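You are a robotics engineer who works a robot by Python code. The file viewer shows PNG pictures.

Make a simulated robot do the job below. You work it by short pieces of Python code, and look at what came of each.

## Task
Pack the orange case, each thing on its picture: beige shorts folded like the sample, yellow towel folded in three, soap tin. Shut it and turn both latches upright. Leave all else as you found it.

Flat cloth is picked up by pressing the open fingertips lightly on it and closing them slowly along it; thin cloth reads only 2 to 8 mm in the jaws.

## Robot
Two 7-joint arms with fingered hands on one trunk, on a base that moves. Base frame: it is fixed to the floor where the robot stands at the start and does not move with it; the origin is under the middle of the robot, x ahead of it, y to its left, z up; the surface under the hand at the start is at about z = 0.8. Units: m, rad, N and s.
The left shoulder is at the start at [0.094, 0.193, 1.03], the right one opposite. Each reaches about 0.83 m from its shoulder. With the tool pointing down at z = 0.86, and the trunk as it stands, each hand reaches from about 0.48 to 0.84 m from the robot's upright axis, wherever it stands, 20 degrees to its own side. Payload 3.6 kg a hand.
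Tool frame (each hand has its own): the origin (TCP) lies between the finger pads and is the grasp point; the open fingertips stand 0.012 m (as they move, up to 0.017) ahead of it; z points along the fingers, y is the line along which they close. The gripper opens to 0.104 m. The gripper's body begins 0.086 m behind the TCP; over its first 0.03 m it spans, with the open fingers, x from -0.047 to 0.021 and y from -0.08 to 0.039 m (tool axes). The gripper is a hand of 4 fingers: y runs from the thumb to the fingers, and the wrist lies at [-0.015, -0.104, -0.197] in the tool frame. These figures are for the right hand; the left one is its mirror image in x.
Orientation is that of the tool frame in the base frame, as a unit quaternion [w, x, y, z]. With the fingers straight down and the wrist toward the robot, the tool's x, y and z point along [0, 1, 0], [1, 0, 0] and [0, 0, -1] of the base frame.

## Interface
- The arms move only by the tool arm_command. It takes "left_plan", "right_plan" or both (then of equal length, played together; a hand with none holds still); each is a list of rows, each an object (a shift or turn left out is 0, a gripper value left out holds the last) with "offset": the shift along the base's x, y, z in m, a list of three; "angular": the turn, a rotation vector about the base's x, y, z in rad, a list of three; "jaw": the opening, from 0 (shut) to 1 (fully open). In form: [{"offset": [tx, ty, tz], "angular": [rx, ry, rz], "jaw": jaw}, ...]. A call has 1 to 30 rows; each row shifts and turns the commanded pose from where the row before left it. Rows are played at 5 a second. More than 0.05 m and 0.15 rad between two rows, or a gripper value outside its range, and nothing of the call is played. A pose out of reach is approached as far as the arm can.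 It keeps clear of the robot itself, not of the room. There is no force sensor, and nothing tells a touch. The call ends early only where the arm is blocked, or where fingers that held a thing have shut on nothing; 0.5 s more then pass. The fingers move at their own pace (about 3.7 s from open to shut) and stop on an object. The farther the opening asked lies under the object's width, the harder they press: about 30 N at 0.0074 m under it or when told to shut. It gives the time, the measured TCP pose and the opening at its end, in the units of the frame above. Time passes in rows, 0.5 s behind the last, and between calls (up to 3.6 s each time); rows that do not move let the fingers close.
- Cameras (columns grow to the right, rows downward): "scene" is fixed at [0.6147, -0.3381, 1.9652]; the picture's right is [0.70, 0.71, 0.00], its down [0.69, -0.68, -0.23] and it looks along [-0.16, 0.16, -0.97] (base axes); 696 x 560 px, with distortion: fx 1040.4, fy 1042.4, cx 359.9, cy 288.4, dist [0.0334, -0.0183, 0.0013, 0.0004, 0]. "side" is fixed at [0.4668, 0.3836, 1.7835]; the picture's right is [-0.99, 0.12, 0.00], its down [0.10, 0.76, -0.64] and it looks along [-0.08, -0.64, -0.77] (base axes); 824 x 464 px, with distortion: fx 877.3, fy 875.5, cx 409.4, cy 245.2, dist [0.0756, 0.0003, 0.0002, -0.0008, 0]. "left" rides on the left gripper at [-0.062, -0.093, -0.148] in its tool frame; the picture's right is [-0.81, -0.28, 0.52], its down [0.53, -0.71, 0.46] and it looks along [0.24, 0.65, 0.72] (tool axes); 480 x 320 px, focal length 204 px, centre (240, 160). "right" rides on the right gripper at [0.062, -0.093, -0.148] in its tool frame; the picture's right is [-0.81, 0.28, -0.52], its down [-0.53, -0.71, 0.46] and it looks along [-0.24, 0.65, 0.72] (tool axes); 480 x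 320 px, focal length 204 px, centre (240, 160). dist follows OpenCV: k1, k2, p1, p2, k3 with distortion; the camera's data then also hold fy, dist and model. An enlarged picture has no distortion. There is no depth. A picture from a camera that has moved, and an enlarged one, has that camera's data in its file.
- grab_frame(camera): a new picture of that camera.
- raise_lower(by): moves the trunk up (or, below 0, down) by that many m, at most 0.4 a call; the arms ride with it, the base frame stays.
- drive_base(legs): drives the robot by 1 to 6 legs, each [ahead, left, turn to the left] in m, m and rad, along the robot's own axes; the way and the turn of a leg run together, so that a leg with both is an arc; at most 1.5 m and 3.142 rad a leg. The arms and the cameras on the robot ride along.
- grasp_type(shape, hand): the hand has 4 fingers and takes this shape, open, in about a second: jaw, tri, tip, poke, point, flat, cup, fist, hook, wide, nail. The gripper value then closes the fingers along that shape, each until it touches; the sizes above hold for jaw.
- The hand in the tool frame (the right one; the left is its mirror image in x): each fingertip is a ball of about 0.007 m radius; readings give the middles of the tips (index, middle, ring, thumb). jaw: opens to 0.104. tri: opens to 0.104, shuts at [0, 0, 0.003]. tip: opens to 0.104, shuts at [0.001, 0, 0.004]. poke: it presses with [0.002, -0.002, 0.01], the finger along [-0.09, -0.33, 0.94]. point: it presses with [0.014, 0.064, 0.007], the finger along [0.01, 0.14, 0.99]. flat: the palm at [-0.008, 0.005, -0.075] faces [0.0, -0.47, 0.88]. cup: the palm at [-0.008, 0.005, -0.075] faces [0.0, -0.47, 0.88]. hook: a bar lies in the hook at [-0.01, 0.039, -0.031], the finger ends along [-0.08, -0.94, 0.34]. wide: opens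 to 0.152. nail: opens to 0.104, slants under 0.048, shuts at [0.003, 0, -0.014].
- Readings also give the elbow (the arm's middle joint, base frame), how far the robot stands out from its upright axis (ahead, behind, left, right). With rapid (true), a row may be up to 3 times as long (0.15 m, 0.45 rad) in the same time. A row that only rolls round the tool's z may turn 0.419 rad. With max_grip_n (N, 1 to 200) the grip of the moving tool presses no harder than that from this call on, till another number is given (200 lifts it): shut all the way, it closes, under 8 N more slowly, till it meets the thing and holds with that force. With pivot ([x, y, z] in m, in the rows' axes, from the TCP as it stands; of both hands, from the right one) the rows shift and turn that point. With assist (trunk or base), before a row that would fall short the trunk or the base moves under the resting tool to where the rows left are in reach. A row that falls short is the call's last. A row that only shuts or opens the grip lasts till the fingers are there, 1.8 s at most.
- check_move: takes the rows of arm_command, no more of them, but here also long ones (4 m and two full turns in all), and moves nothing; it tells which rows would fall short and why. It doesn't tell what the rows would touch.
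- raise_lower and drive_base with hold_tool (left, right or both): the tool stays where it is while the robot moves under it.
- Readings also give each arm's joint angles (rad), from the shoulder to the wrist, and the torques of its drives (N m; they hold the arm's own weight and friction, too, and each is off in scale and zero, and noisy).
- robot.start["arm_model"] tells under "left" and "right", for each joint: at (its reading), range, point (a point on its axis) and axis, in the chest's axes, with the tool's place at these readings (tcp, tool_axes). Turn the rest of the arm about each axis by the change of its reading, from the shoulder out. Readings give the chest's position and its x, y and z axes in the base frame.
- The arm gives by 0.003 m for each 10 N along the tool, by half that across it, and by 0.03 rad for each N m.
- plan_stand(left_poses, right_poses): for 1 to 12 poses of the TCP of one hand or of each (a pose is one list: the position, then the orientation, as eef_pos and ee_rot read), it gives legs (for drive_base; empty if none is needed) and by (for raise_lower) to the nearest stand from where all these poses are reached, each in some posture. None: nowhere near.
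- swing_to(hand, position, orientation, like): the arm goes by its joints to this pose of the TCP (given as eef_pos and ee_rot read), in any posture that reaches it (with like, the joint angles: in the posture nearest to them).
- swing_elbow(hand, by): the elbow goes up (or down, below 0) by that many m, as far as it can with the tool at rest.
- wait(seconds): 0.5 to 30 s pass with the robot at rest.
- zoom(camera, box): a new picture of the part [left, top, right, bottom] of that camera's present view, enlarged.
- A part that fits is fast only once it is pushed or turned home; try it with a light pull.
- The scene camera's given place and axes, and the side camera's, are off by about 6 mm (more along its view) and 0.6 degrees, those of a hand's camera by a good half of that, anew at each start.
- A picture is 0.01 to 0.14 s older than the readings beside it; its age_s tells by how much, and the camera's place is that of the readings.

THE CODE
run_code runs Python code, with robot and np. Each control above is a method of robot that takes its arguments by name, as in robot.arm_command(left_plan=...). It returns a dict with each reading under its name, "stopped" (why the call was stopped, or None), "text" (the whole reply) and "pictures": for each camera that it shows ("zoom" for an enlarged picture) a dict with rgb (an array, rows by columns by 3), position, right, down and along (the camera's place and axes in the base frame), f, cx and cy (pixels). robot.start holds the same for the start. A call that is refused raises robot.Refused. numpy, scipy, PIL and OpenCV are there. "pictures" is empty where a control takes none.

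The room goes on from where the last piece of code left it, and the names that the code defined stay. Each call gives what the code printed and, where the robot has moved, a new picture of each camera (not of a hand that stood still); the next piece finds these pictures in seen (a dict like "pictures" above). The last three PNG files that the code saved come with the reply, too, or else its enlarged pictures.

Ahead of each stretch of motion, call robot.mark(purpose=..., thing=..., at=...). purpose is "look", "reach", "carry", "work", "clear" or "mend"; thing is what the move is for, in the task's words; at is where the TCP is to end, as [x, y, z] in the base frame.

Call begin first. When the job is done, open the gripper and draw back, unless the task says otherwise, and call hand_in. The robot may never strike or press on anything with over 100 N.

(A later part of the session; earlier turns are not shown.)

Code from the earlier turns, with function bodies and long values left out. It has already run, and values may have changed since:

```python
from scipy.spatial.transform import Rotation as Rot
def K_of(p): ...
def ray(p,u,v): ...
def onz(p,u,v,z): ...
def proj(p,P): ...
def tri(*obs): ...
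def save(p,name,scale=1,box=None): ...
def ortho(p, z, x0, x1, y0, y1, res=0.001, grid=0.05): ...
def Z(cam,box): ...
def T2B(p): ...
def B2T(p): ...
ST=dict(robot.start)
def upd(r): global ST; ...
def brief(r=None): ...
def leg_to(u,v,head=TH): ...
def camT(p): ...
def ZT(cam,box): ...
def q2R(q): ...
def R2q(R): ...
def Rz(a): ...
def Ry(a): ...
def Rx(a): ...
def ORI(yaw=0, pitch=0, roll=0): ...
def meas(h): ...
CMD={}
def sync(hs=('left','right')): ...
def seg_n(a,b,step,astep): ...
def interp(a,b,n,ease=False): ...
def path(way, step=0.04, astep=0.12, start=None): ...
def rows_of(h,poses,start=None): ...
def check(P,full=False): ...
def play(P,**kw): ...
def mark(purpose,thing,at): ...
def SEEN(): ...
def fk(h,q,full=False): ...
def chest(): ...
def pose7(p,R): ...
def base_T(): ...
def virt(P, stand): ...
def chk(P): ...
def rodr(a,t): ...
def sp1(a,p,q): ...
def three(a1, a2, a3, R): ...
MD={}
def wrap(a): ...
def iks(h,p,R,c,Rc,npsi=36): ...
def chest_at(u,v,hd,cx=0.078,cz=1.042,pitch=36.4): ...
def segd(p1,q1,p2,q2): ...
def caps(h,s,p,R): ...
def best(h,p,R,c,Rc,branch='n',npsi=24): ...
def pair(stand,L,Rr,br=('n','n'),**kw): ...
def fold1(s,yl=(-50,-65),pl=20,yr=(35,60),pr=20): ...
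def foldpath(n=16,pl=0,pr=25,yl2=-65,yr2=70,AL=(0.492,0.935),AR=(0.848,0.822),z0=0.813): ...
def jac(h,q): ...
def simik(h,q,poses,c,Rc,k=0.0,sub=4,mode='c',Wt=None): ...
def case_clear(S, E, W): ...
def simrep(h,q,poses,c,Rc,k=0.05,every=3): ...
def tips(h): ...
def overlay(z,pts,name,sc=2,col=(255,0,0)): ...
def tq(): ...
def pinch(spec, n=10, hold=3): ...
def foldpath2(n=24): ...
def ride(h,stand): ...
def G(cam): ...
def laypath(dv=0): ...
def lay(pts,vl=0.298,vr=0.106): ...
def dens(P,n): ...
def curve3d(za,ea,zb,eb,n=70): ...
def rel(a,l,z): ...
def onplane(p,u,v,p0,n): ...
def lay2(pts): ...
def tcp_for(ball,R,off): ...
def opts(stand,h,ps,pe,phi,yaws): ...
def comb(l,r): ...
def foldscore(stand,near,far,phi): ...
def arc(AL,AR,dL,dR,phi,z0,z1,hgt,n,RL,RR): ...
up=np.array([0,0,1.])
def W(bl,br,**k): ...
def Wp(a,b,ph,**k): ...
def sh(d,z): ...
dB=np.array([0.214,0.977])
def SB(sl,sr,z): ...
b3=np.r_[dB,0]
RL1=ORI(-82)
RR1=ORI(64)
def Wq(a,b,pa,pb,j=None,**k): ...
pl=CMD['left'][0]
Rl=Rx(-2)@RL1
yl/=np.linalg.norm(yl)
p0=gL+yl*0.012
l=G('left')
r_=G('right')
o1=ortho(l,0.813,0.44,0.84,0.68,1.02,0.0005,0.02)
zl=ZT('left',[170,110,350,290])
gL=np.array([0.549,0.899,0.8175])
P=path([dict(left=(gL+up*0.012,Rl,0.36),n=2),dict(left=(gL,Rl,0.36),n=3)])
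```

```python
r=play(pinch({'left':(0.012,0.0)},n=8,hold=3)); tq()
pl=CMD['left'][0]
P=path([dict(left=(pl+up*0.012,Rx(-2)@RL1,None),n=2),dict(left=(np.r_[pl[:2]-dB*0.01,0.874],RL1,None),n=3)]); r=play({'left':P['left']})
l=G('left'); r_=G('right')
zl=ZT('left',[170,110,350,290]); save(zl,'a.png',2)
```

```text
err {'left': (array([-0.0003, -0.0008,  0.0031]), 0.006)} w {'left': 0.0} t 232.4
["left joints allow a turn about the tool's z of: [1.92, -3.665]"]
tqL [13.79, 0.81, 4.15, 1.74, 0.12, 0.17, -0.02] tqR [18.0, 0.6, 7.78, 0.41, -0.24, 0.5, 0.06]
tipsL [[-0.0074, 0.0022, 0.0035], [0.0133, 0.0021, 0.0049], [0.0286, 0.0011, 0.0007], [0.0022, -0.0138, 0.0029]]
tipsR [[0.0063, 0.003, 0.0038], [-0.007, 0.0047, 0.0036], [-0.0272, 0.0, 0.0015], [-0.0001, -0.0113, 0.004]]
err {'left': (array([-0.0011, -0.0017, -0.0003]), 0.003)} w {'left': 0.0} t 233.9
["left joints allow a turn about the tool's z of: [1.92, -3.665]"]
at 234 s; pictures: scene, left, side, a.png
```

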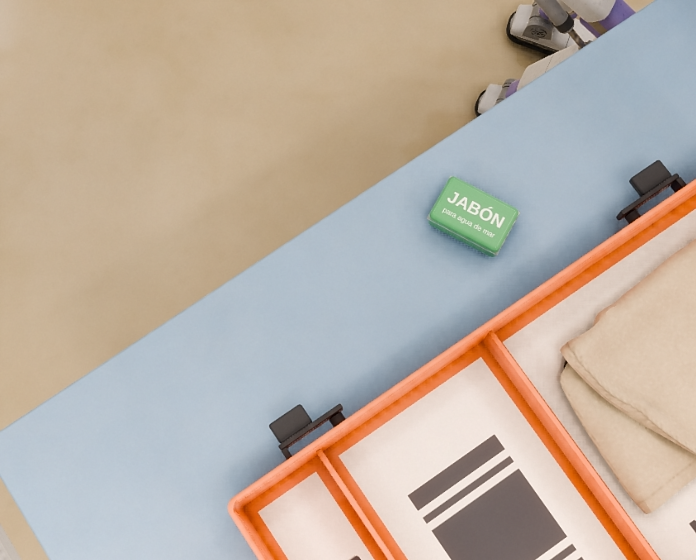

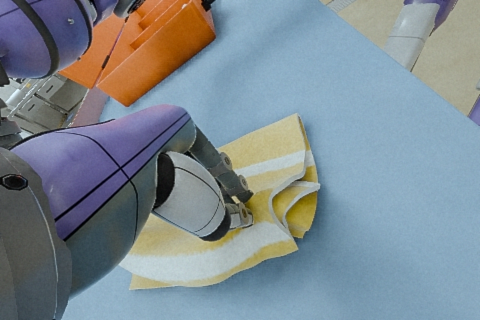

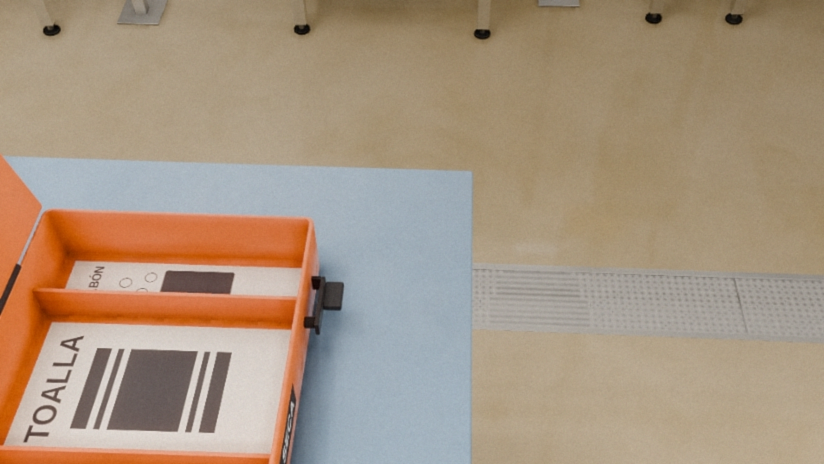

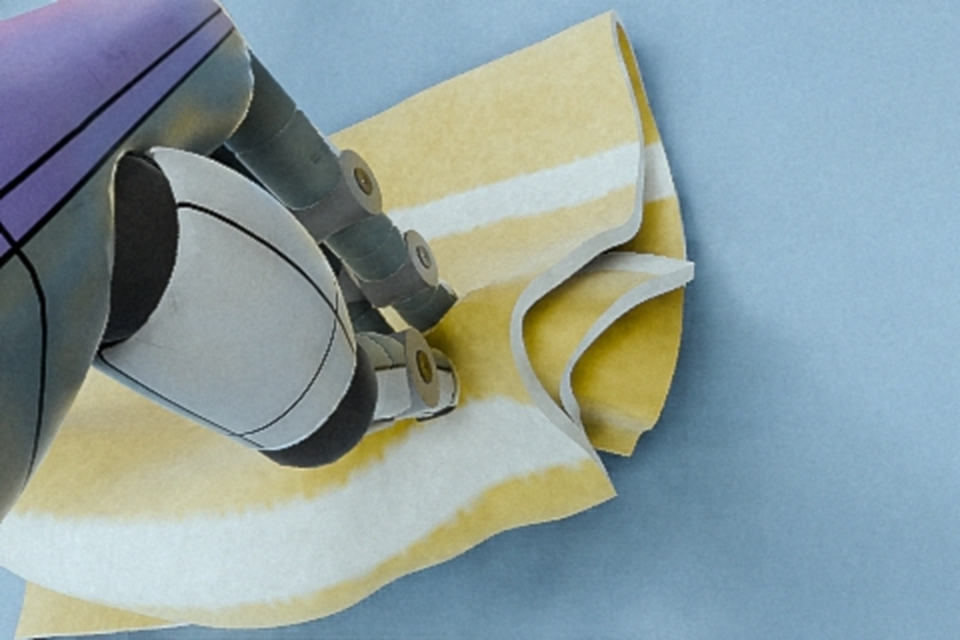

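```python
pl=CMD['left'][0]; pr=CMD['right'][0]; print(pl,pr)
P=path([Wq(pl+up*0.065-b3*0.04,pr+up*0.065-b3*0.035,0,0,step=0.02)])
mark('work','yellow towel',P['right'][-1][0])
r=play(P)
l=G('left'); r_=G('right')
zl=ZT('left',[150,130,350,320]); save(zl,'a.png',2)
```

```text
[0.5485 0.8773 0.874 ] [0.7508 0.8468 0.874 ]
err {'left': (array([-0.0007, -0.0014, -0.    ]), 0.003), 'right': (array([ 0.0002, -0.0003,  0.0004]), 0.003)} w {'left': 0.0, 'right': 0.0} t 235.3
["left joints allow a turn about the tool's z of: [1.92, -3.665]", "right joints allow a turn about the tool's z of: [2.443, -1.222]"]
at 236 s; pictures: scene, right, left, side, a.png
```

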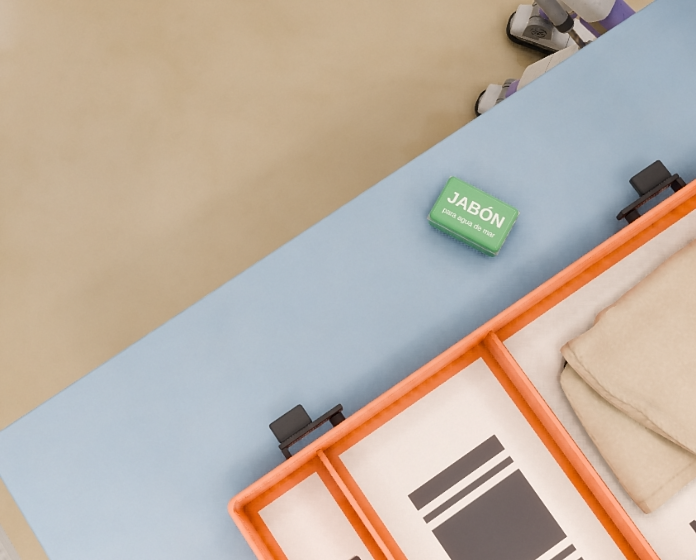

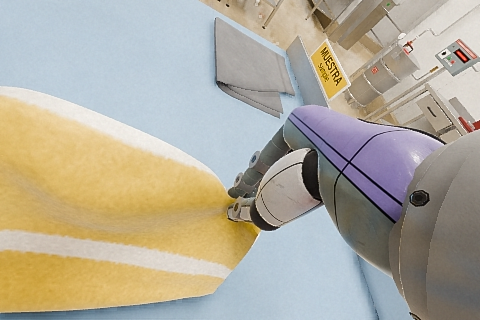

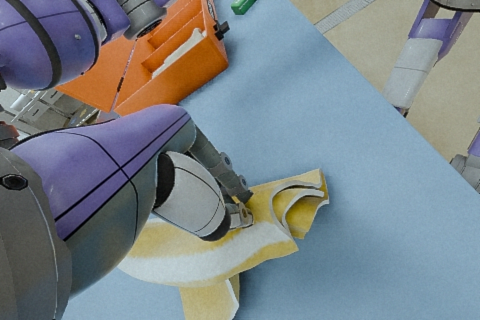

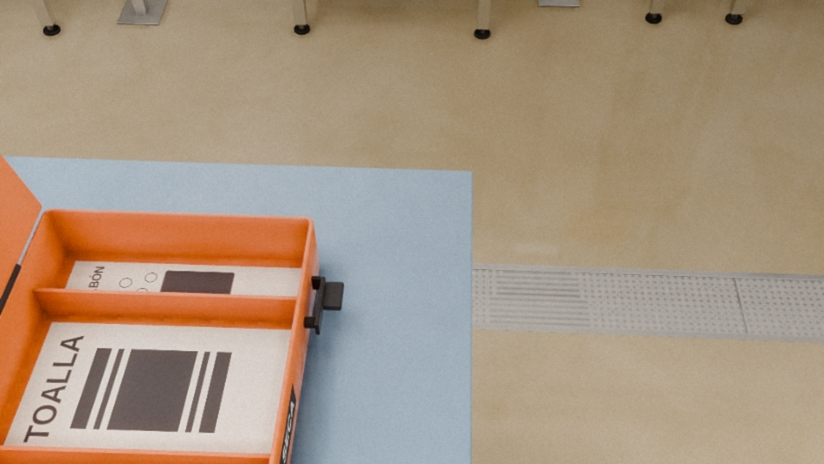

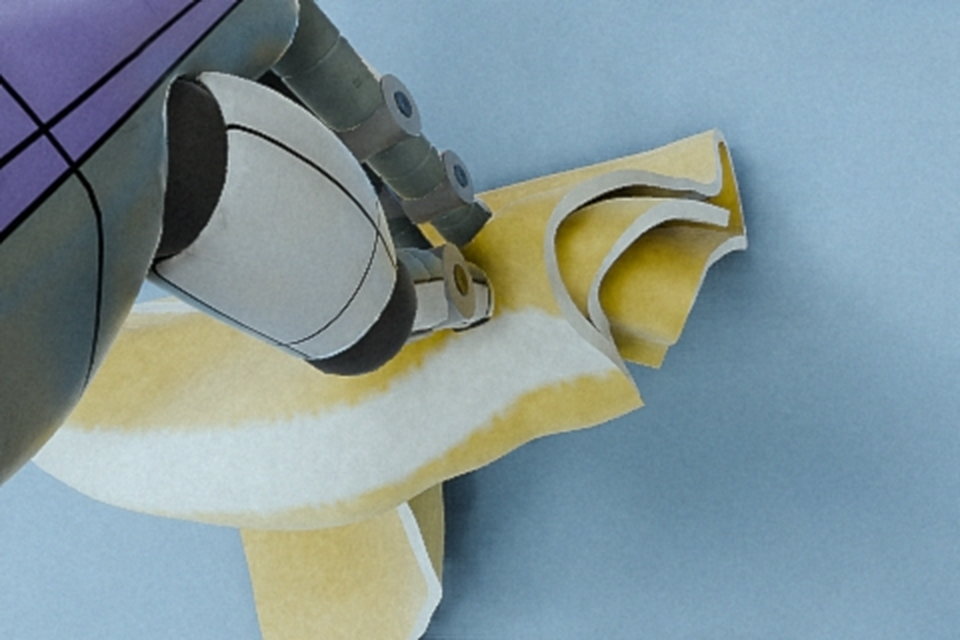

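```python
gR=np.array([0.760,0.872,0.819]); gL=np.array([0.549,0.899,0.8195])
Rr=Rx(-4)@RR1; yr=Rr[:,1]*[1,1,0]; yr/=np.linalg.norm(yr)
a0=gL+yl*0.012; b0=gR-yr*0.015
way=[Wq(pl,pr,0,0,step=0.022),Wq(a0+up*0.014,b0+up*0.014,-2,-4,n=3),Wq(a0,b0,-2,-4,n=2),Wq(gL,gR,-2,-4,0.42,n=8),Wq(gL+up*0.025,gR+up*0.025,0,0,0.42,n=3)]
P=path(way); print(len(P['left']))
mark('mend','yellow towel',gR+up*0.025)
r=play(P); tq()
l=G('left'); r_=G('right')
o1=ortho(l,0.813,0.44,0.84,0.66,1.02,0.0006,0.02); o2=ortho(r_,0.813,0.44,0.84,0.66,1.02,0.0006,0.02)
save(np.hstack([o1,o2]),'c.png')
```

```text
20
err {'left': (array([-0.0005, -0.0006,  0.0001]), 0.004), 'right': (array([ 0.0012, -0.0001,  0.0005]), 0.004)} w {'left': 0.0333, 'right': 0.0432} t 240.5
["left joints allow a turn about the tool's z of: [1.92, -3.84]", "right joints allow a turn about the tool's z of: [1.92, -0.873]"]
tqL [16.62, 0.12, 6.27, 1.24, 0.69, 0.23, 0.04] tqR [19.31, 0.12, 7.65, 0.59, 0.03, 0.47, 0.07]
tipsL [[-0.0063, 0.026, 0.0036], [0.0107, 0.0261, 0.0039], [0.0265, 0.0248, 0.0001], [0.0004, -0.0261, 0.003]]
tipsR [[0.0056, 0.0286, 0.0031], [-0.0113, 0.0294, 0.0042], [-0.0268, 0.0296, -0.0003], [-0.0002, -0.0301, 0.0031]]
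at 241 s; pictures: scene, right, left, side, c.png
```

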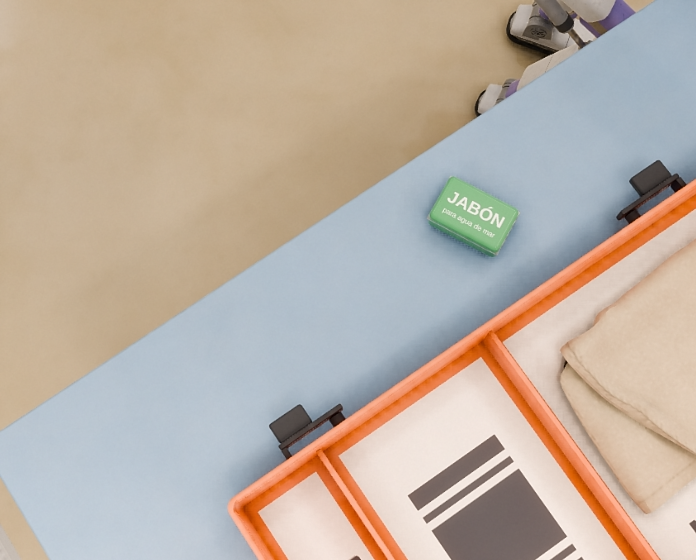

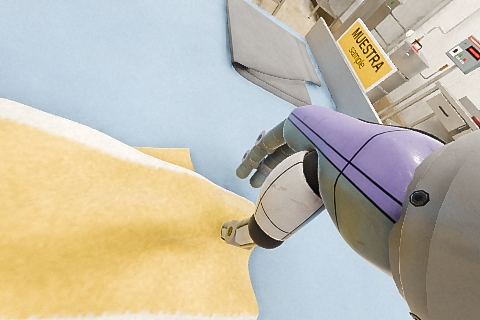

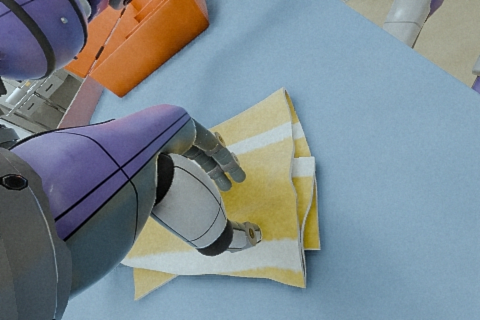

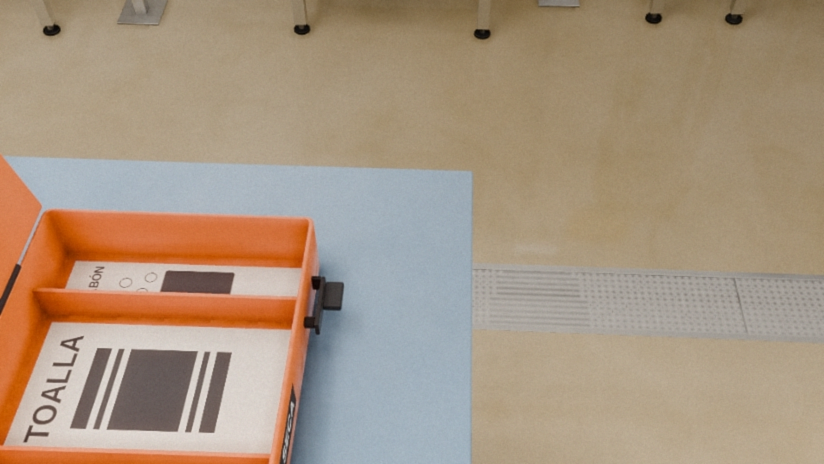

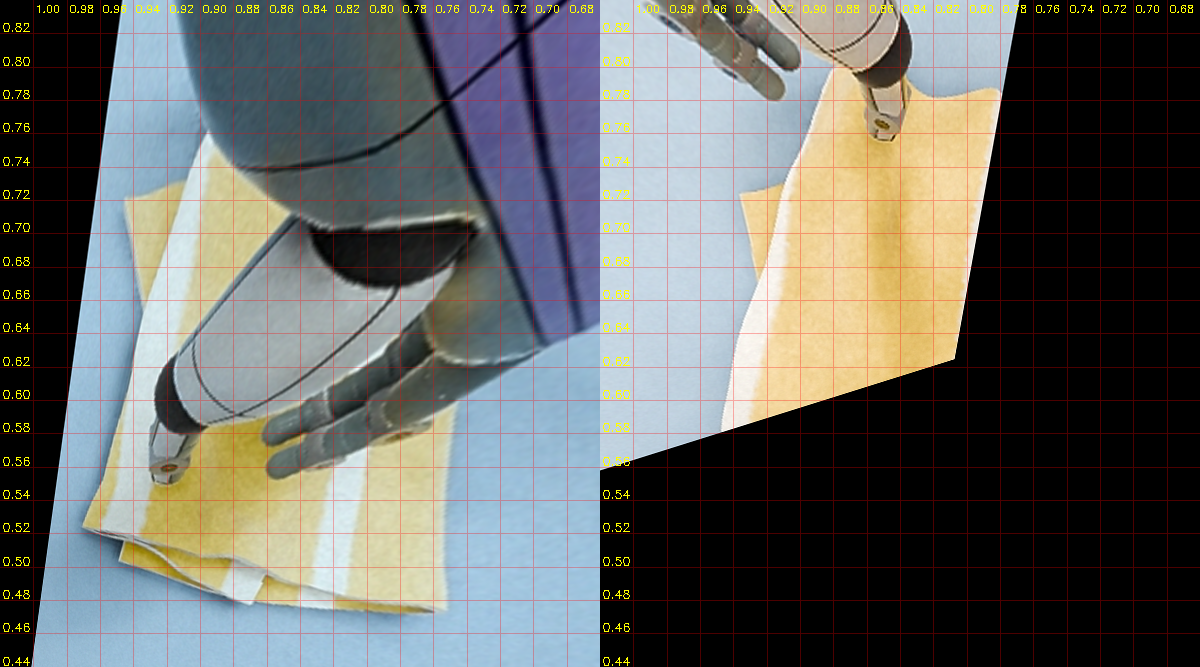

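```python
import itertools,time
print(MD['left']['rg'].round(2).tolist()); print(MD['right']['rg'].round(2).tolist())
c,Rc=chest(); print(c, Rot.from_matrix(Rc).as_euler('ZYX',degrees=True))
t0=time.time()
def bm(h,p,R,st,**kw):
    c_,Rc_=chest_at(*st,**kw); s=best(h,np.array(p,float),R,c_,Rc_,npsi=12)
    return round(s[0]['mg'],2) if s else -1
for st in [(0.14,-0.30,30),(0.14,-0.40,30),(0.14,-0.38,20),(0.14,-0.45,40)]:
    print(st)
    for h,p,yaws in(('right',(0.855,-0.17,1.23),(60,)),('left',(0.65,-0.17,1.23),(-75,))):
        for y in yaws:
            print(' ',h,y,[[bm(h,p,Rx(ro)@Ry(-pi)@ORI(y),st) for ro in(-20,0,20,40)] for pi in(0,20,35)])
print(time.time()-t0)
```

```text
[[-1.15, 2.97], [-0.4, 2.57], [-2.57, 2.57], [0.03, 2.51], [-2.86, 2.86], [-2.01, 2.01], [-3.0, 3.0]]
[[-1.15, 2.97], [-0.4, 2.57], [-2.57, 2.57], [0.03, 2.51], [-2.86, 2.86], [-2.01, 2.01], [-3.0, 3.0]]
[0.1942 0.6159 1.0451] [34.0019 36.1982  0.0069]
(0.14, -0.3, 30)
  right 60 [[-1, -1, -1, np.float64(0.53)], [-1, np.float64(0.31), np.float64(0.49), np.float64(0.76)], [np.float64(0.31), np.float64(0.46), np.float64(0.65), np.float64(0.86)]]
  left -75 [[-1, -1, -1, -1], [np.float64(0.38), np.float64(0.21), -1, -1], [np.float64(0.49), np.float64(0.35), np.float64(0.24), np.float64(0.16)]]
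(0.14, -0.4, 30)
  right 60 [[-1, -1, -1, np.float64(0.5)], [-1, -1, np.float64(0.51), np.float64(0.67)], [-1, np.float64(0.48), np.float64(0.59), np.float64(0.78)]]
  left -75 [[-1, -1, -1, -1], [np.float64(0.36), np.float64(0.19), -1, -1], [np.float64(0.51), np.float64(0.38), np.float64(0.29), np.float64(0.17)]]
(0.14, -0.38, 20)
  right 60 [[-1, -1, -1, -1], [-1, -1, np.float64(0.36), np.float64(0.59)], [-1, np.float64(0.35), np.float64(0.48), np.float64(0.69)]]
  left -75 [[-1, -1, -1, -1], [np.float64(0.45), np.float64(0.24), np.float64(0.07), np.float64(0.01)], [np.float64(0.57), np.float64(0.43), np.float64(0.23), np.float64(0.05)]]
(0.14, -0.45, 40)
  right 60 [[-1, -1, -1, np.float64(0.57)], [-1, -1, np.float64(0.51), np.float64(0.72)], [-1, np.float64(0.46), np.float64(0.6), np.float64(0.83)]]
  left -75 [[-1, -1, -1, -1], [-1, -1, -1, -1], [np.float64(0.41), np.float64(0.28), np.float64(0.2), np.float64(0.18)]]
0.21904993057250977
at 241 s; pictures: none, as the robot has not moved
```

```python
way=[Wq([0.535,0.85,0.885],[0.745,0.825,0.885],0,0,0.42,n=3),Wq([0.52,0.79,0.89],[0.735,0.765,0.89],0,0,0.42,n=3)]
P=path(way)
mark('reach','yellow towel',P['right'][-1][0])
r=play(P); print(ST['right_elbow'])
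l=G('left'); r_=G('right')
o1=ortho(l,0.813,0.44,0.84,0.64,1.0,0.0006,0.02); o2=ortho(r_,0.813,0.44,0.84,0.64,1.0,0.0006,0.02)
save(np.hstack([o1,o2]),'c.png'); save(np.hstack([l['rgb'],r_['rgb']]),'b.png',1.8)
```

```text
err {'left': (array([-0.0005, -0.0012,  0.    ]), 0.004), 'right': (array([ 0.0003, -0.0002,  0.0004]), 0.006)} w {'left': 0.0426, 'right': 0.0432} t 242.3
["left joints allow a turn about the tool's z of: [2.094, -3.84]", "right joints allow a turn about the tool's z of: [2.967, -1.745]"]
[0.681, 0.276, 1.022]
at 242 s; pictures: scene, right, left, side, c.png, b.png
```

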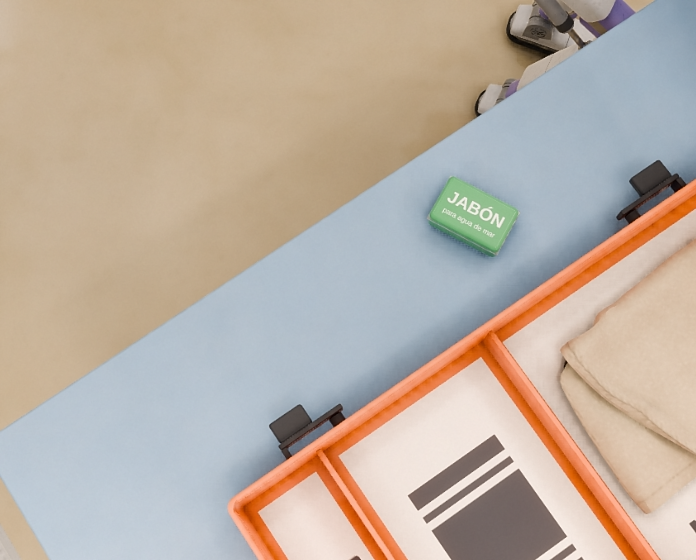

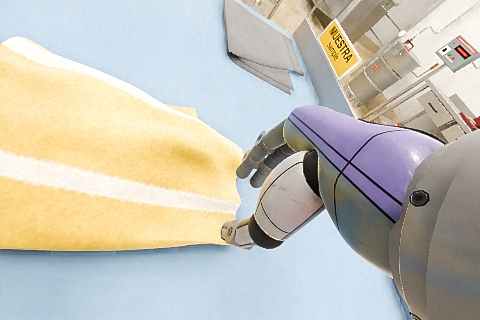

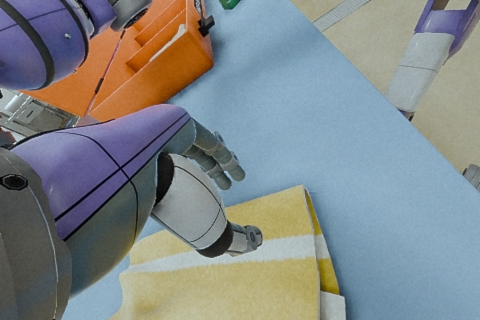

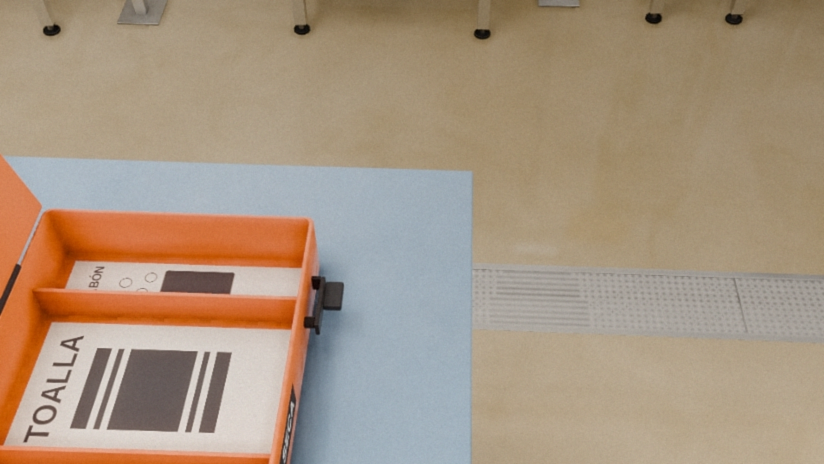

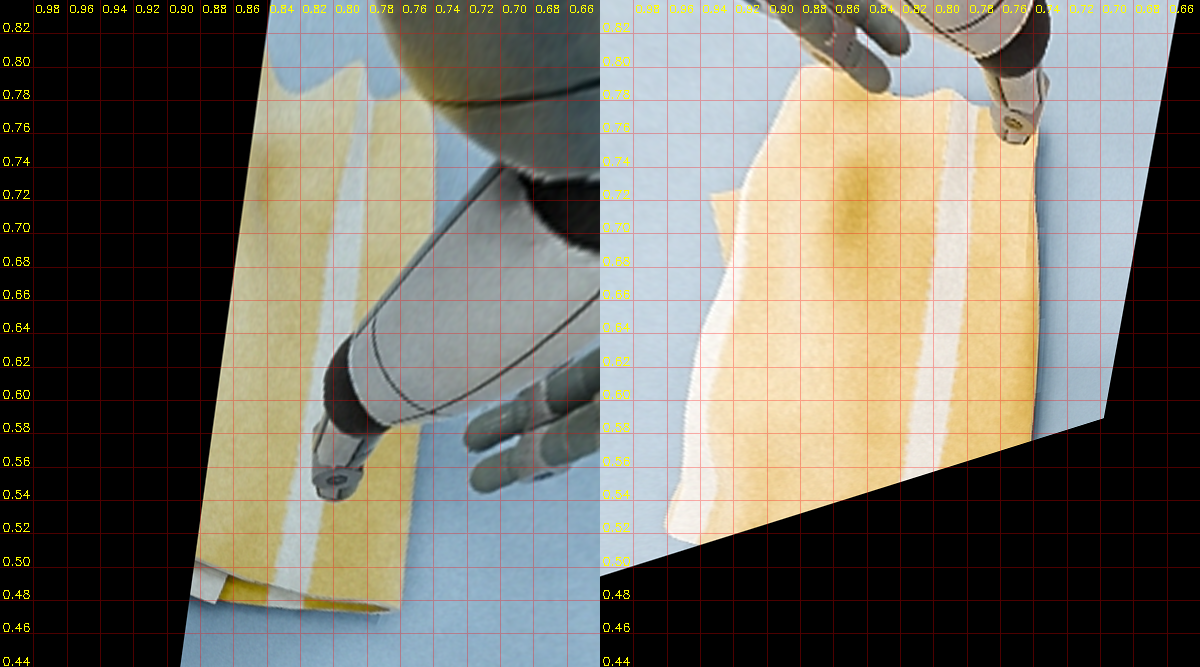

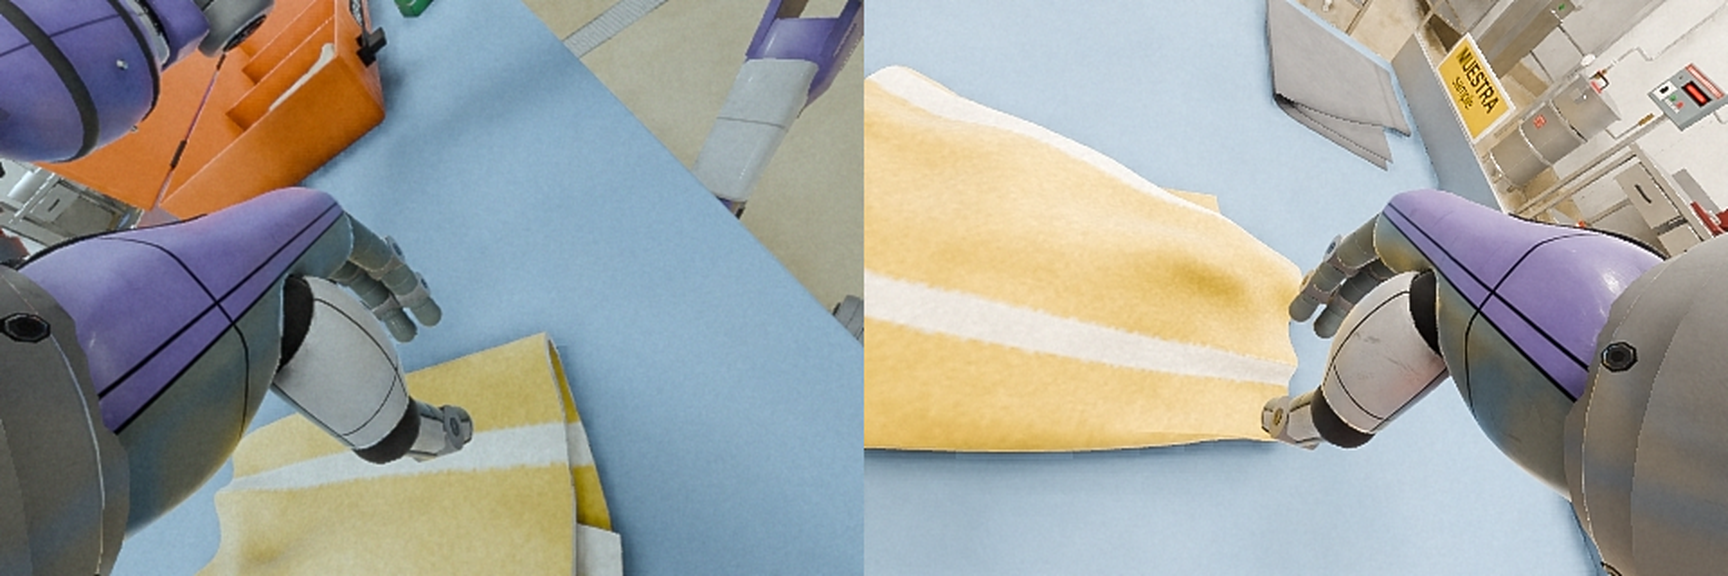

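```python
gL=np.array([0.516,0.789,0.8158]); gR=np.array([0.720,0.7665,0.8158])
P=path([Wq(gL+up*0.02,gR+up*0.02,0,2,0.37,n=3),Wq(gL,gR,0,2,0.37,n=4)])
c,Rc=chest()
_=simrep('right',np.array(ST['right_joint angles']),P['right'],c,Rc,every=3)
mark('reach','yellow towel',gR)
r=play(P); tq(); print(ST['right_elbow'])
l=G('left'); r_=G('right'); save(np.hstack([l['rgb'],r_['rgb']]),'b.png',1.8)
```

```text
r 0 E [0.619 0.39  1.014] W [0.698 0.663 1.068] clear 0.044 mg 0.77 [ 2.07  0.93 -1.28  1.74  1.34 -1.13  0.3 ]
r 3 E [0.614 0.381 0.994] W [0.688 0.659 1.024] clear 0.024 mg 0.72 [ 1.97  0.95 -1.29  1.8   1.26 -1.04  0.35]
r 6 E [0.613 0.38  0.987] W [0.688 0.659 1.009] clear 0.016 mg 0.72 [ 1.93  0.95 -1.29  1.79  1.23 -1.01  0.35]
right min clear 0.016 min margin 0.72
err {'left': (array([-0.0005, -0.0013,  0.0016]), 0.004), 'right': (array([0.0005, 0.0004, 0.0015]), 0.002)} w {'left': 0.0386, 'right': 0.0389} t 244.0
["left joints allow a turn about the tool's z of: [2.094, -3.316]", "right joints allow a turn about the tool's z of: [3.142, -2.094]"]
tqL [12.97, -0.06, 4.95, 1.12, 0.13, 0.35, -0.02] tqR [12.64, 1.59, 6.93, 0.75, -0.07, 0.25, 0.11]
tipsL [[-0.0059, 0.0267, 0.0044], [0.0107, 0.0262, 0.004], [0.0269, 0.0268, 0.0002], [-0.0001, -0.0277, 0.0023]]
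tipsR [[0.0065, 0.0267, 0.0043], [-0.0113, 0.0267, 0.0025], [-0.0264, 0.0271, -0.0003], [0.0001, -0.026, 0.0022]]
[0.672, 0.264, 0.993]
at 244 s; pictures: scene, right, left, side, b.png
```

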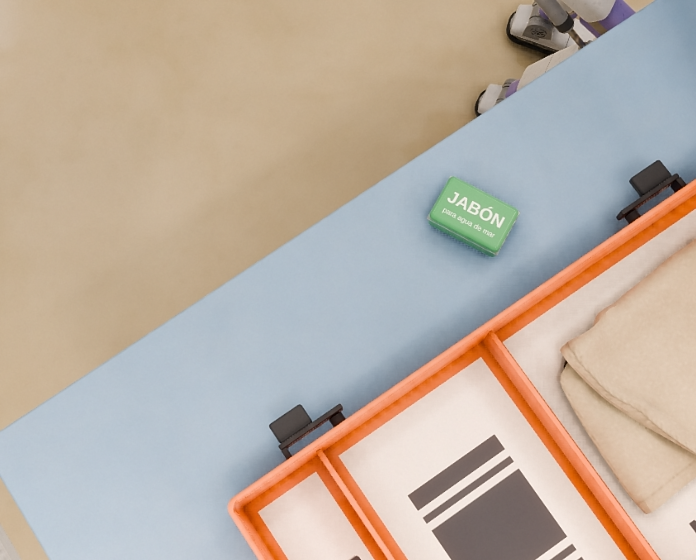

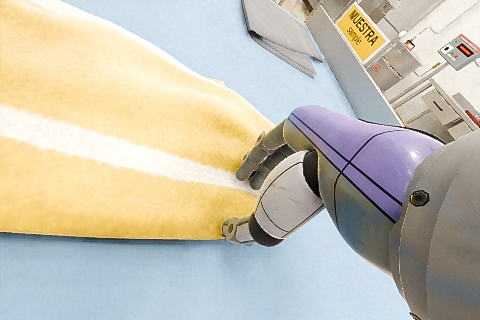

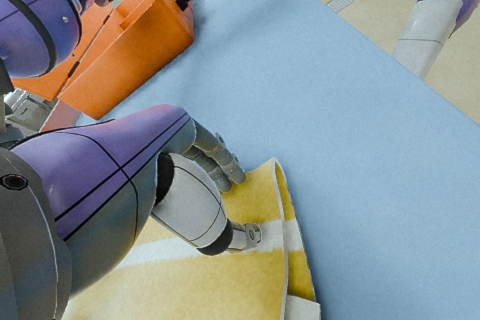

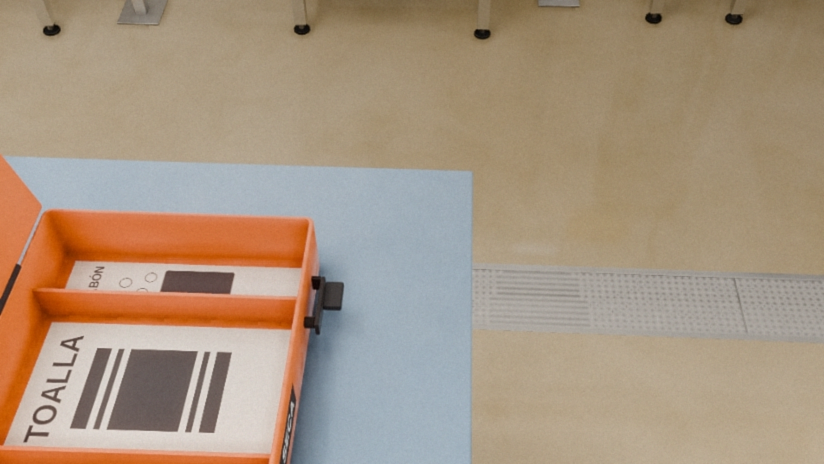

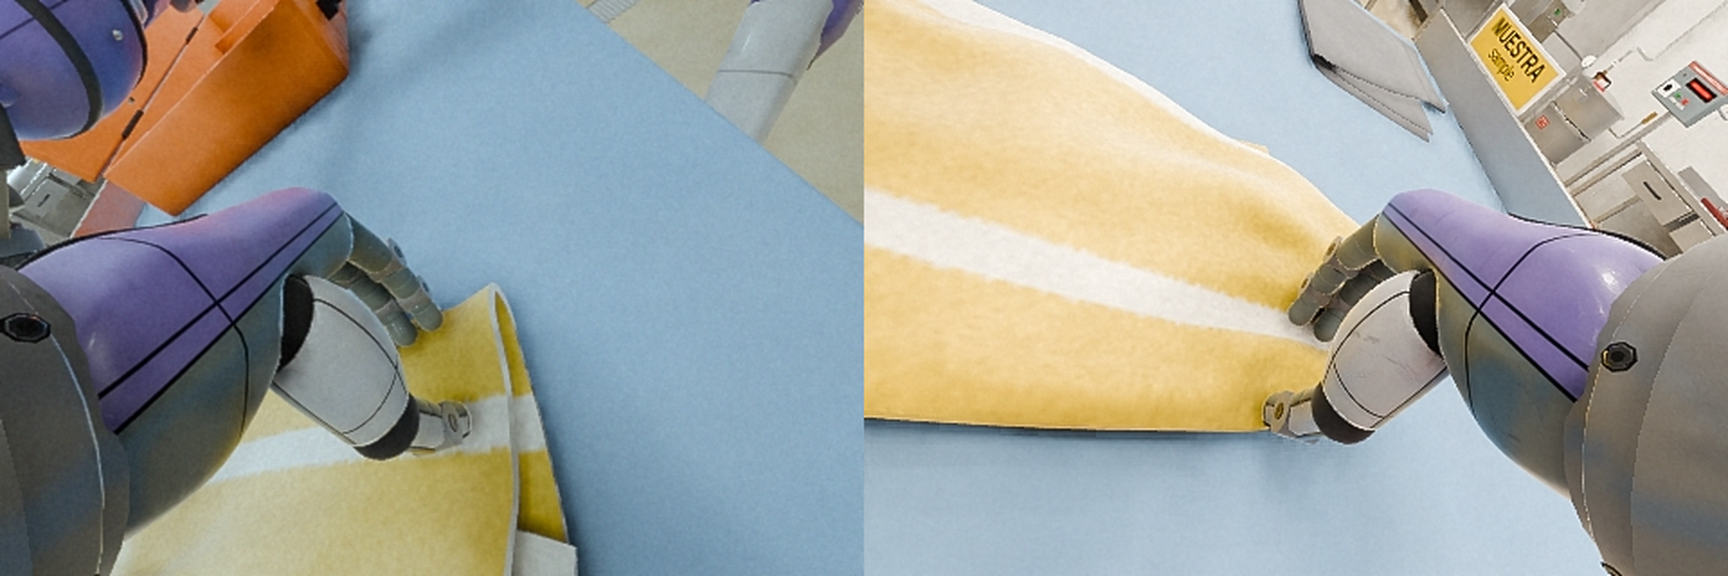

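```python
mark('work','yellow towel',gR+[0.006,0.015,0.06])
r=play(pinch({'left':(-0.016,-0.0005),'right':(0.016,-0.0005)},n=8,hold=3)); tq()
pl=CMD['left'][0]; pr=CMD['right'][0]
r=play(path([Wq(pl+up*0.012,pr+up*0.012,0,2,n=2),Wq(pl+up*0.07+[0,0.01,0],pr+up*0.07+[0,0.01,0],0,0,n=3)]))
l=G('left'); r_=G('right'); save(np.hstack([l['rgb'],r_['rgb']]),'b.png',1.8)
```

```text
err {'left': (array([ 0.0009, -0.0017,  0.0031]), 0.008), 'right': (array([-0.0001,  0.0004,  0.0024]), 0.004)} w {'left': 0.0, 'right': 0.0} t 246.7
["left joints allow a turn about the tool's z of: [2.443, -3.316]", "right joints allow a turn about the tool's z of: [2.967, -1.745]"]
tqL [12.62, 1.36, 3.93, 1.43, 0.31, -0.57, 0.13] tqR [13.0, 2.32, 6.31, -0.86, -0.69, 0.12, -0.05]
tipsL [[-0.0049, 0.0066, 0.0042], [0.0121, 0.0074, 0.0039], [0.0278, 0.0019, 0.0009], [0.0021, -0.0098, 0.0021]]
tipsR [[0.0071, 0.0056, 0.0043], [-0.0078, 0.0026, 0.004], [-0.0274, -0.0008, 0.001], [0.0024, -0.0125, 0.0032]]
err {'left': (array([ 0.0006, -0.0009, -0.0003]), 0.004), 'right': (array([0.    , 0.0003, 0.0005]), 0.006)} w {'left': 0.0, 'right': 0.0} t 248.1
["left joints allow a turn about the tool's z of: [1.92, -3.84]", "right joints allow a turn about the tool's z of: [2.793, -1.571]"]
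at 248 s; pictures: scene, right, left, side, b.png
```

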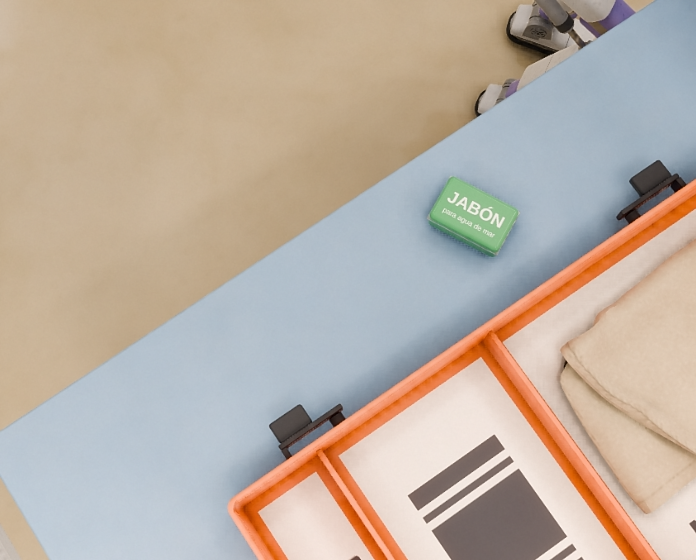

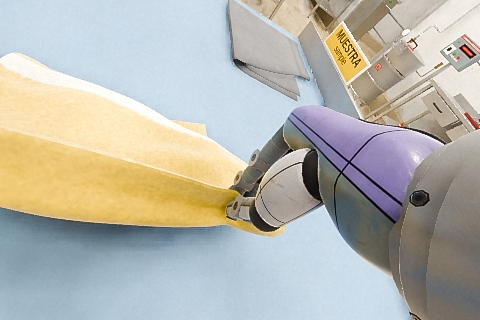

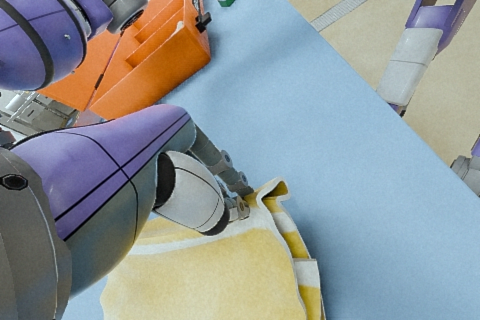

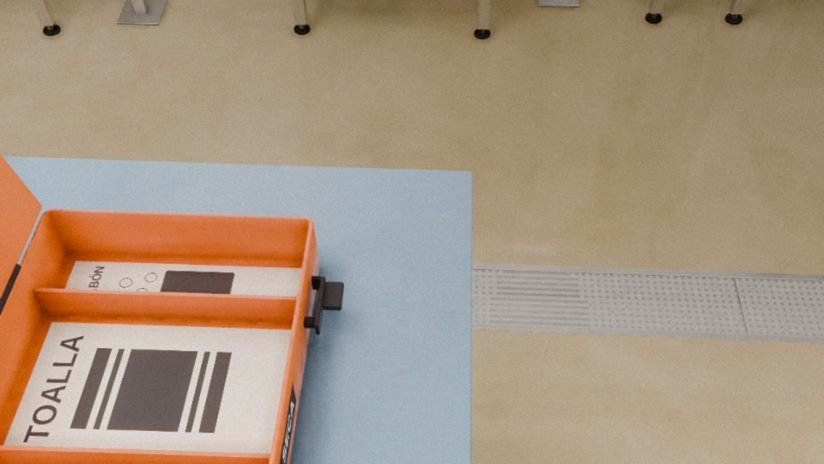

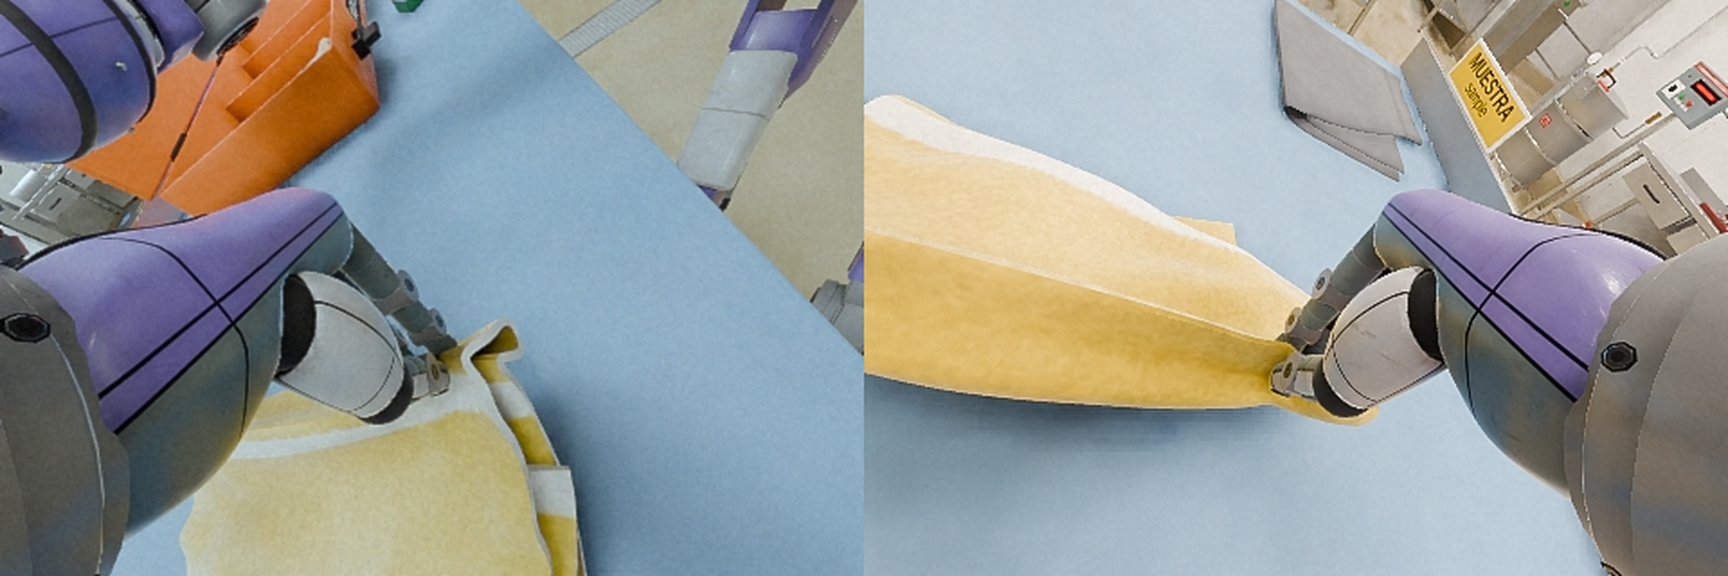

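```python
pl=CMD['left'][0]; pr=CMD['right'][0]; print(pl,pr,np.linalg.norm(pl-pr))
def Wr(v,z,rl,rr,pit=0,ul=0.487,ur=0.699,dv=-0.005,**k): return dict(left=([ul,v,z],Rx(rl)@Ry(-pit)@RL1,None),right=([ur,v+dv,z],Rx(rr)@Ry(-pit)@RR1,None),**k)
up1=[Wr(0.86,1.0,0,8,0,0.505,0.717,-0.02,step=0.03),Wr(0.95,1.12,0,20,8,0.492,0.705,-0.01,step=0.03),Wr(0.99,1.15,0,25,10,step=0.025)]
dn=[Wr(0.975,1.118,0,25,8,step=0.02),Wr(0.86,1.01,3,12,0,step=0.028),Wr(0.715,0.868,10,0,0,step=0.028)]
P=path(up1+dn); print(len(P['left'])); check(P)
c,Rc=chest()
_=simrep('right',np.array(ST['right_joint angles']),P['right'],c,Rc,every=3)
_=simrep('left',np.array(ST['left_joint angles']),P['left'],c,Rc,every=3)
```

```text
[0.5138 0.8148 0.8853] [0.727  0.7909 0.8853] 0.21458659407492064
30
every row is in reach
left fingertips at the last pose, as now bent (base frame): [[0.6, 0.61, 0.86], [0.621, 0.61, 0.863], [0.636, 0.614, 0.867], [0.61, 0.621, 0.866]]
right fingertips at the last pose, as now bent (base frame): [[0.813, 0.582, 0.863], [0.824, 0.571, 0.864], [0.837, 0.557, 0.867], [0.808, 0.566, 0.865]]
r 0 E [0.626 0.423 1.027] W [0.693 0.695 1.103] clear 0.068 mg 0.81 [ 2.14  0.82 -1.26  1.67  1.35 -1.2   0.33]
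r 3 E [0.628 0.448 1.05 ] W [0.687 0.708 1.162] clear 0.099 mg 0.74 [ 2.23  0.74 -1.19  1.59  1.4  -1.25  0.35]
r 6 E [0.626 0.483 1.074] W [0.671 0.735 1.21 ] clear 0.138 mg 0.66 [ 2.31  0.62 -1.15  1.49  1.36 -1.25  0.39]
r 9 E [0.616 0.525 1.099] W [0.652 0.768 1.252] clear 0.168 mg 0.58 [ 2.39  0.47 -1.13  1.36  1.28 -1.21  0.42]
r 12 E [0.601 0.563 1.116] W [0.637 0.803 1.274] clear 0.178 mg 0.53 [ 2.44  0.34 -1.11  1.22  1.2  -1.14  0.44]
r 15 E [0.609 0.554 1.096] W [0.64  0.798 1.249] clear 0.175 mg 0.60 [ 2.37  0.38 -1.1   1.31  1.17 -1.11  0.48]
r 18 E [0.624 0.508 1.069] W [0.653 0.756 1.217] clear 0.147 mg 0.68 [ 2.28  0.54 -1.08  1.49  1.25 -1.2   0.47]
r 21 E [0.628 0.464 1.045] W [0.667 0.716 1.182] clear 0.103 mg 0.74 [ 2.2   0.68 -1.07  1.62  1.34 -1.26  0.42]
r 24 E [0.624 0.414 1.022] W [0.667 0.675 1.139] clear 0.060 mg 0.73 [ 2.1   0.84 -1.08  1.78  1.34 -1.26  0.41]
r 27 E [0.611 0.366 1.006] W [0.667 0.636 1.095] clear 0.034 mg 0.61 [ 1.99  1.   -1.09  1.91  1.34 -1.23  0.37]
r 29 E [0.599 0.336 0.998] W [0.667 0.61  1.065] clear 0.026 mg 0.54 [ 1.92  1.1  -1.11  1.97  1.33 -1.19  0.33]
right min clear 0.026 min margin 0.52
l 0 E [0.268 1.048 1.004] W [0.512 0.929 1.105] clear 0.161 mg 0.51 [ 2.06  0.49 -1.15  1.69  1.96 -1.5  -0.8 ]
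l 3 E [0.268 1.049 1.04 ] W [0.507 0.956 1.174] clear 0.202 mg 0.37 [ 2.18  0.49 -1.07  1.58  2.06 -1.63 -0.8 ]
l 6 E [0.261 1.051 1.072] W [0.492 0.996 1.237] clear 0.265 mg 0.24 [ 2.29  0.51 -1.01  1.44  2.12 -1.76 -0.86]
l 9 E [0.254 1.048 1.105] W [0.472 1.041 1.296] clear 0.306 mg 0.11 [ 2.4   0.51 -0.95  1.24  2.14 -1.9  -0.97]
l 12 E [0.253 1.039 1.134] W [0.457 1.082 1.335] clear 0.338 mg -0.01 [ 2.5   0.49 -0.93  1.    2.11 -2.02 -1.11]
l 15 E [0.25  1.047 1.117] W [0.46  1.081 1.313] clear 0.320 mg 0.01 [ 2.44  0.52 -0.93  1.09  2.11 -1.99 -1.08]
l 18 E [0.251 1.055 1.082] W [0.474 1.018 1.263] clear 0.280 mg 0.16 [ 2.32  0.54 -0.96  1.4   2.12 -1.85 -0.89]
l 21 E [0.263 1.051 1.056] W [0.487 0.955 1.212] clear 0.246 mg 0.28 [ 2.23  0.51 -1.02  1.6   2.08 -1.72 -0.74]
l 24 E [0.278 1.043 1.034] W [0.487 0.891 1.163] clear 0.195 mg 0.42 [ 2.16  0.46 -1.09  1.78  1.96 -1.58 -0.62]
l 27 E [0.301 1.025 1.014] W [0.487 0.827 1.114] clear 0.142 mg 0.54 [ 2.1   0.37 -1.19  1.89  1.82 -1.47 -0.49]
l 29 E [0.319 1.006 1.001] W [0.487 0.785 1.081] clear 0.129 mg 0.58 [ 2.07  0.29 -1.28  1.93  1.7  -1.41 -0.4 ]
left min clear 0.129 min margin -0.05
at 248 s; pictures: scene, side
```

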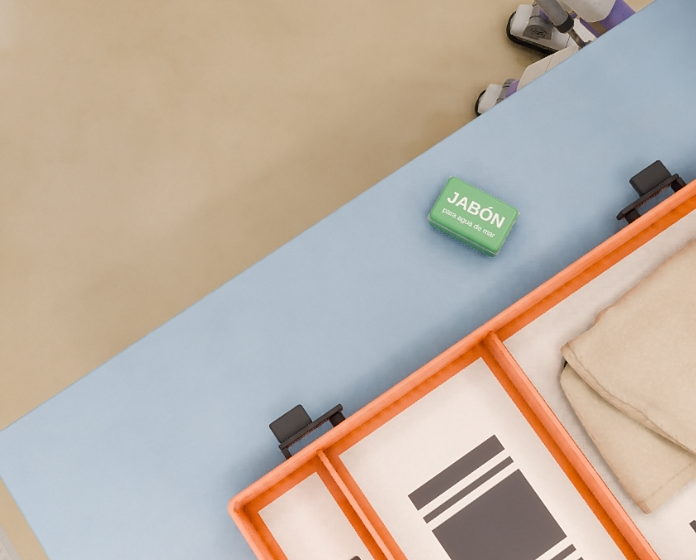

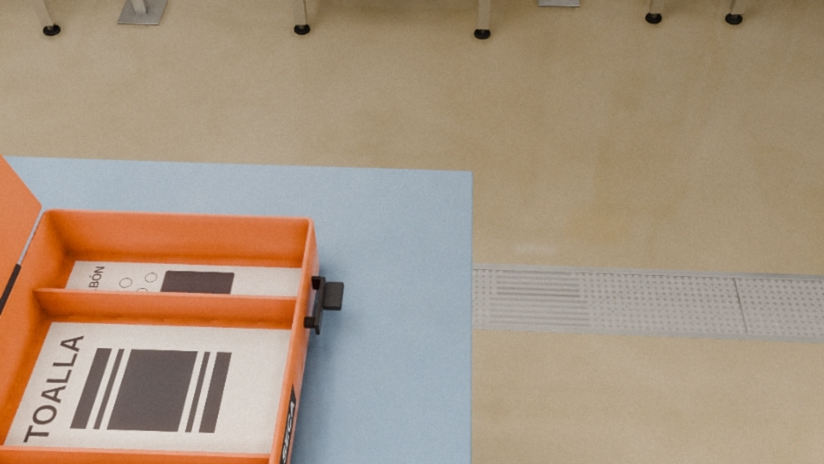

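```python
up1=[Wr(0.86,1.0,3,8,5,0.505,0.717,-0.02,step=0.03),Wr(0.94,1.11,10,20,15,0.492,0.705,-0.01,step=0.03),Wr(0.985,1.148,12,25,19,step=0.025)]
P=path(up1); print(len(P['left']))
_=simrep('left',np.array(ST['left_joint angles']),P['left'],c,Rc,every=0)
r=check(P)
if 'every row is in reach' in r['text']:
    mark('mend','yellow towel',P['right'][-1][0])
    r=play(P)
    l=G('left'); r_=G('right'); save(np.hstack([l['rgb'],r_['rgb']]),'b.png',1.8)
    zl=ZT('left',[150,130,370,320]); save(zl,'a.png',2)
```

```text
13
left min clear 0.161 min margin 0.07
every row is in reach
left fingertips at the last pose, as now bent (base frame): [[0.65, 0.876, 1.138], [0.669, 0.876, 1.148], [0.681, 0.879, 1.156], [0.658, 0.887, 1.147]]
right fingertips at the last pose, as now bent (base frame): [[0.864, 0.849, 1.146], [0.873, 0.837, 1.147], [0.884, 0.821, 1.149], [0.858, 0.834, 1.14]]
err {'left': (array([-0.0005, -0.0005, -0.0005]), 0.005), 'right': (array([ 0.0007,  0.    , -0.0003]), 0.005)} w {'left': 0.0, 'right': 0.0} t 251.3
["left joints allow a turn about the tool's z of: [0.524, -2.967]", "right joints allow a turn about the tool's z of: [1.571, -1.047]"]
at 252 s; pictures: scene, right, left, side, b.png, a.png
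```

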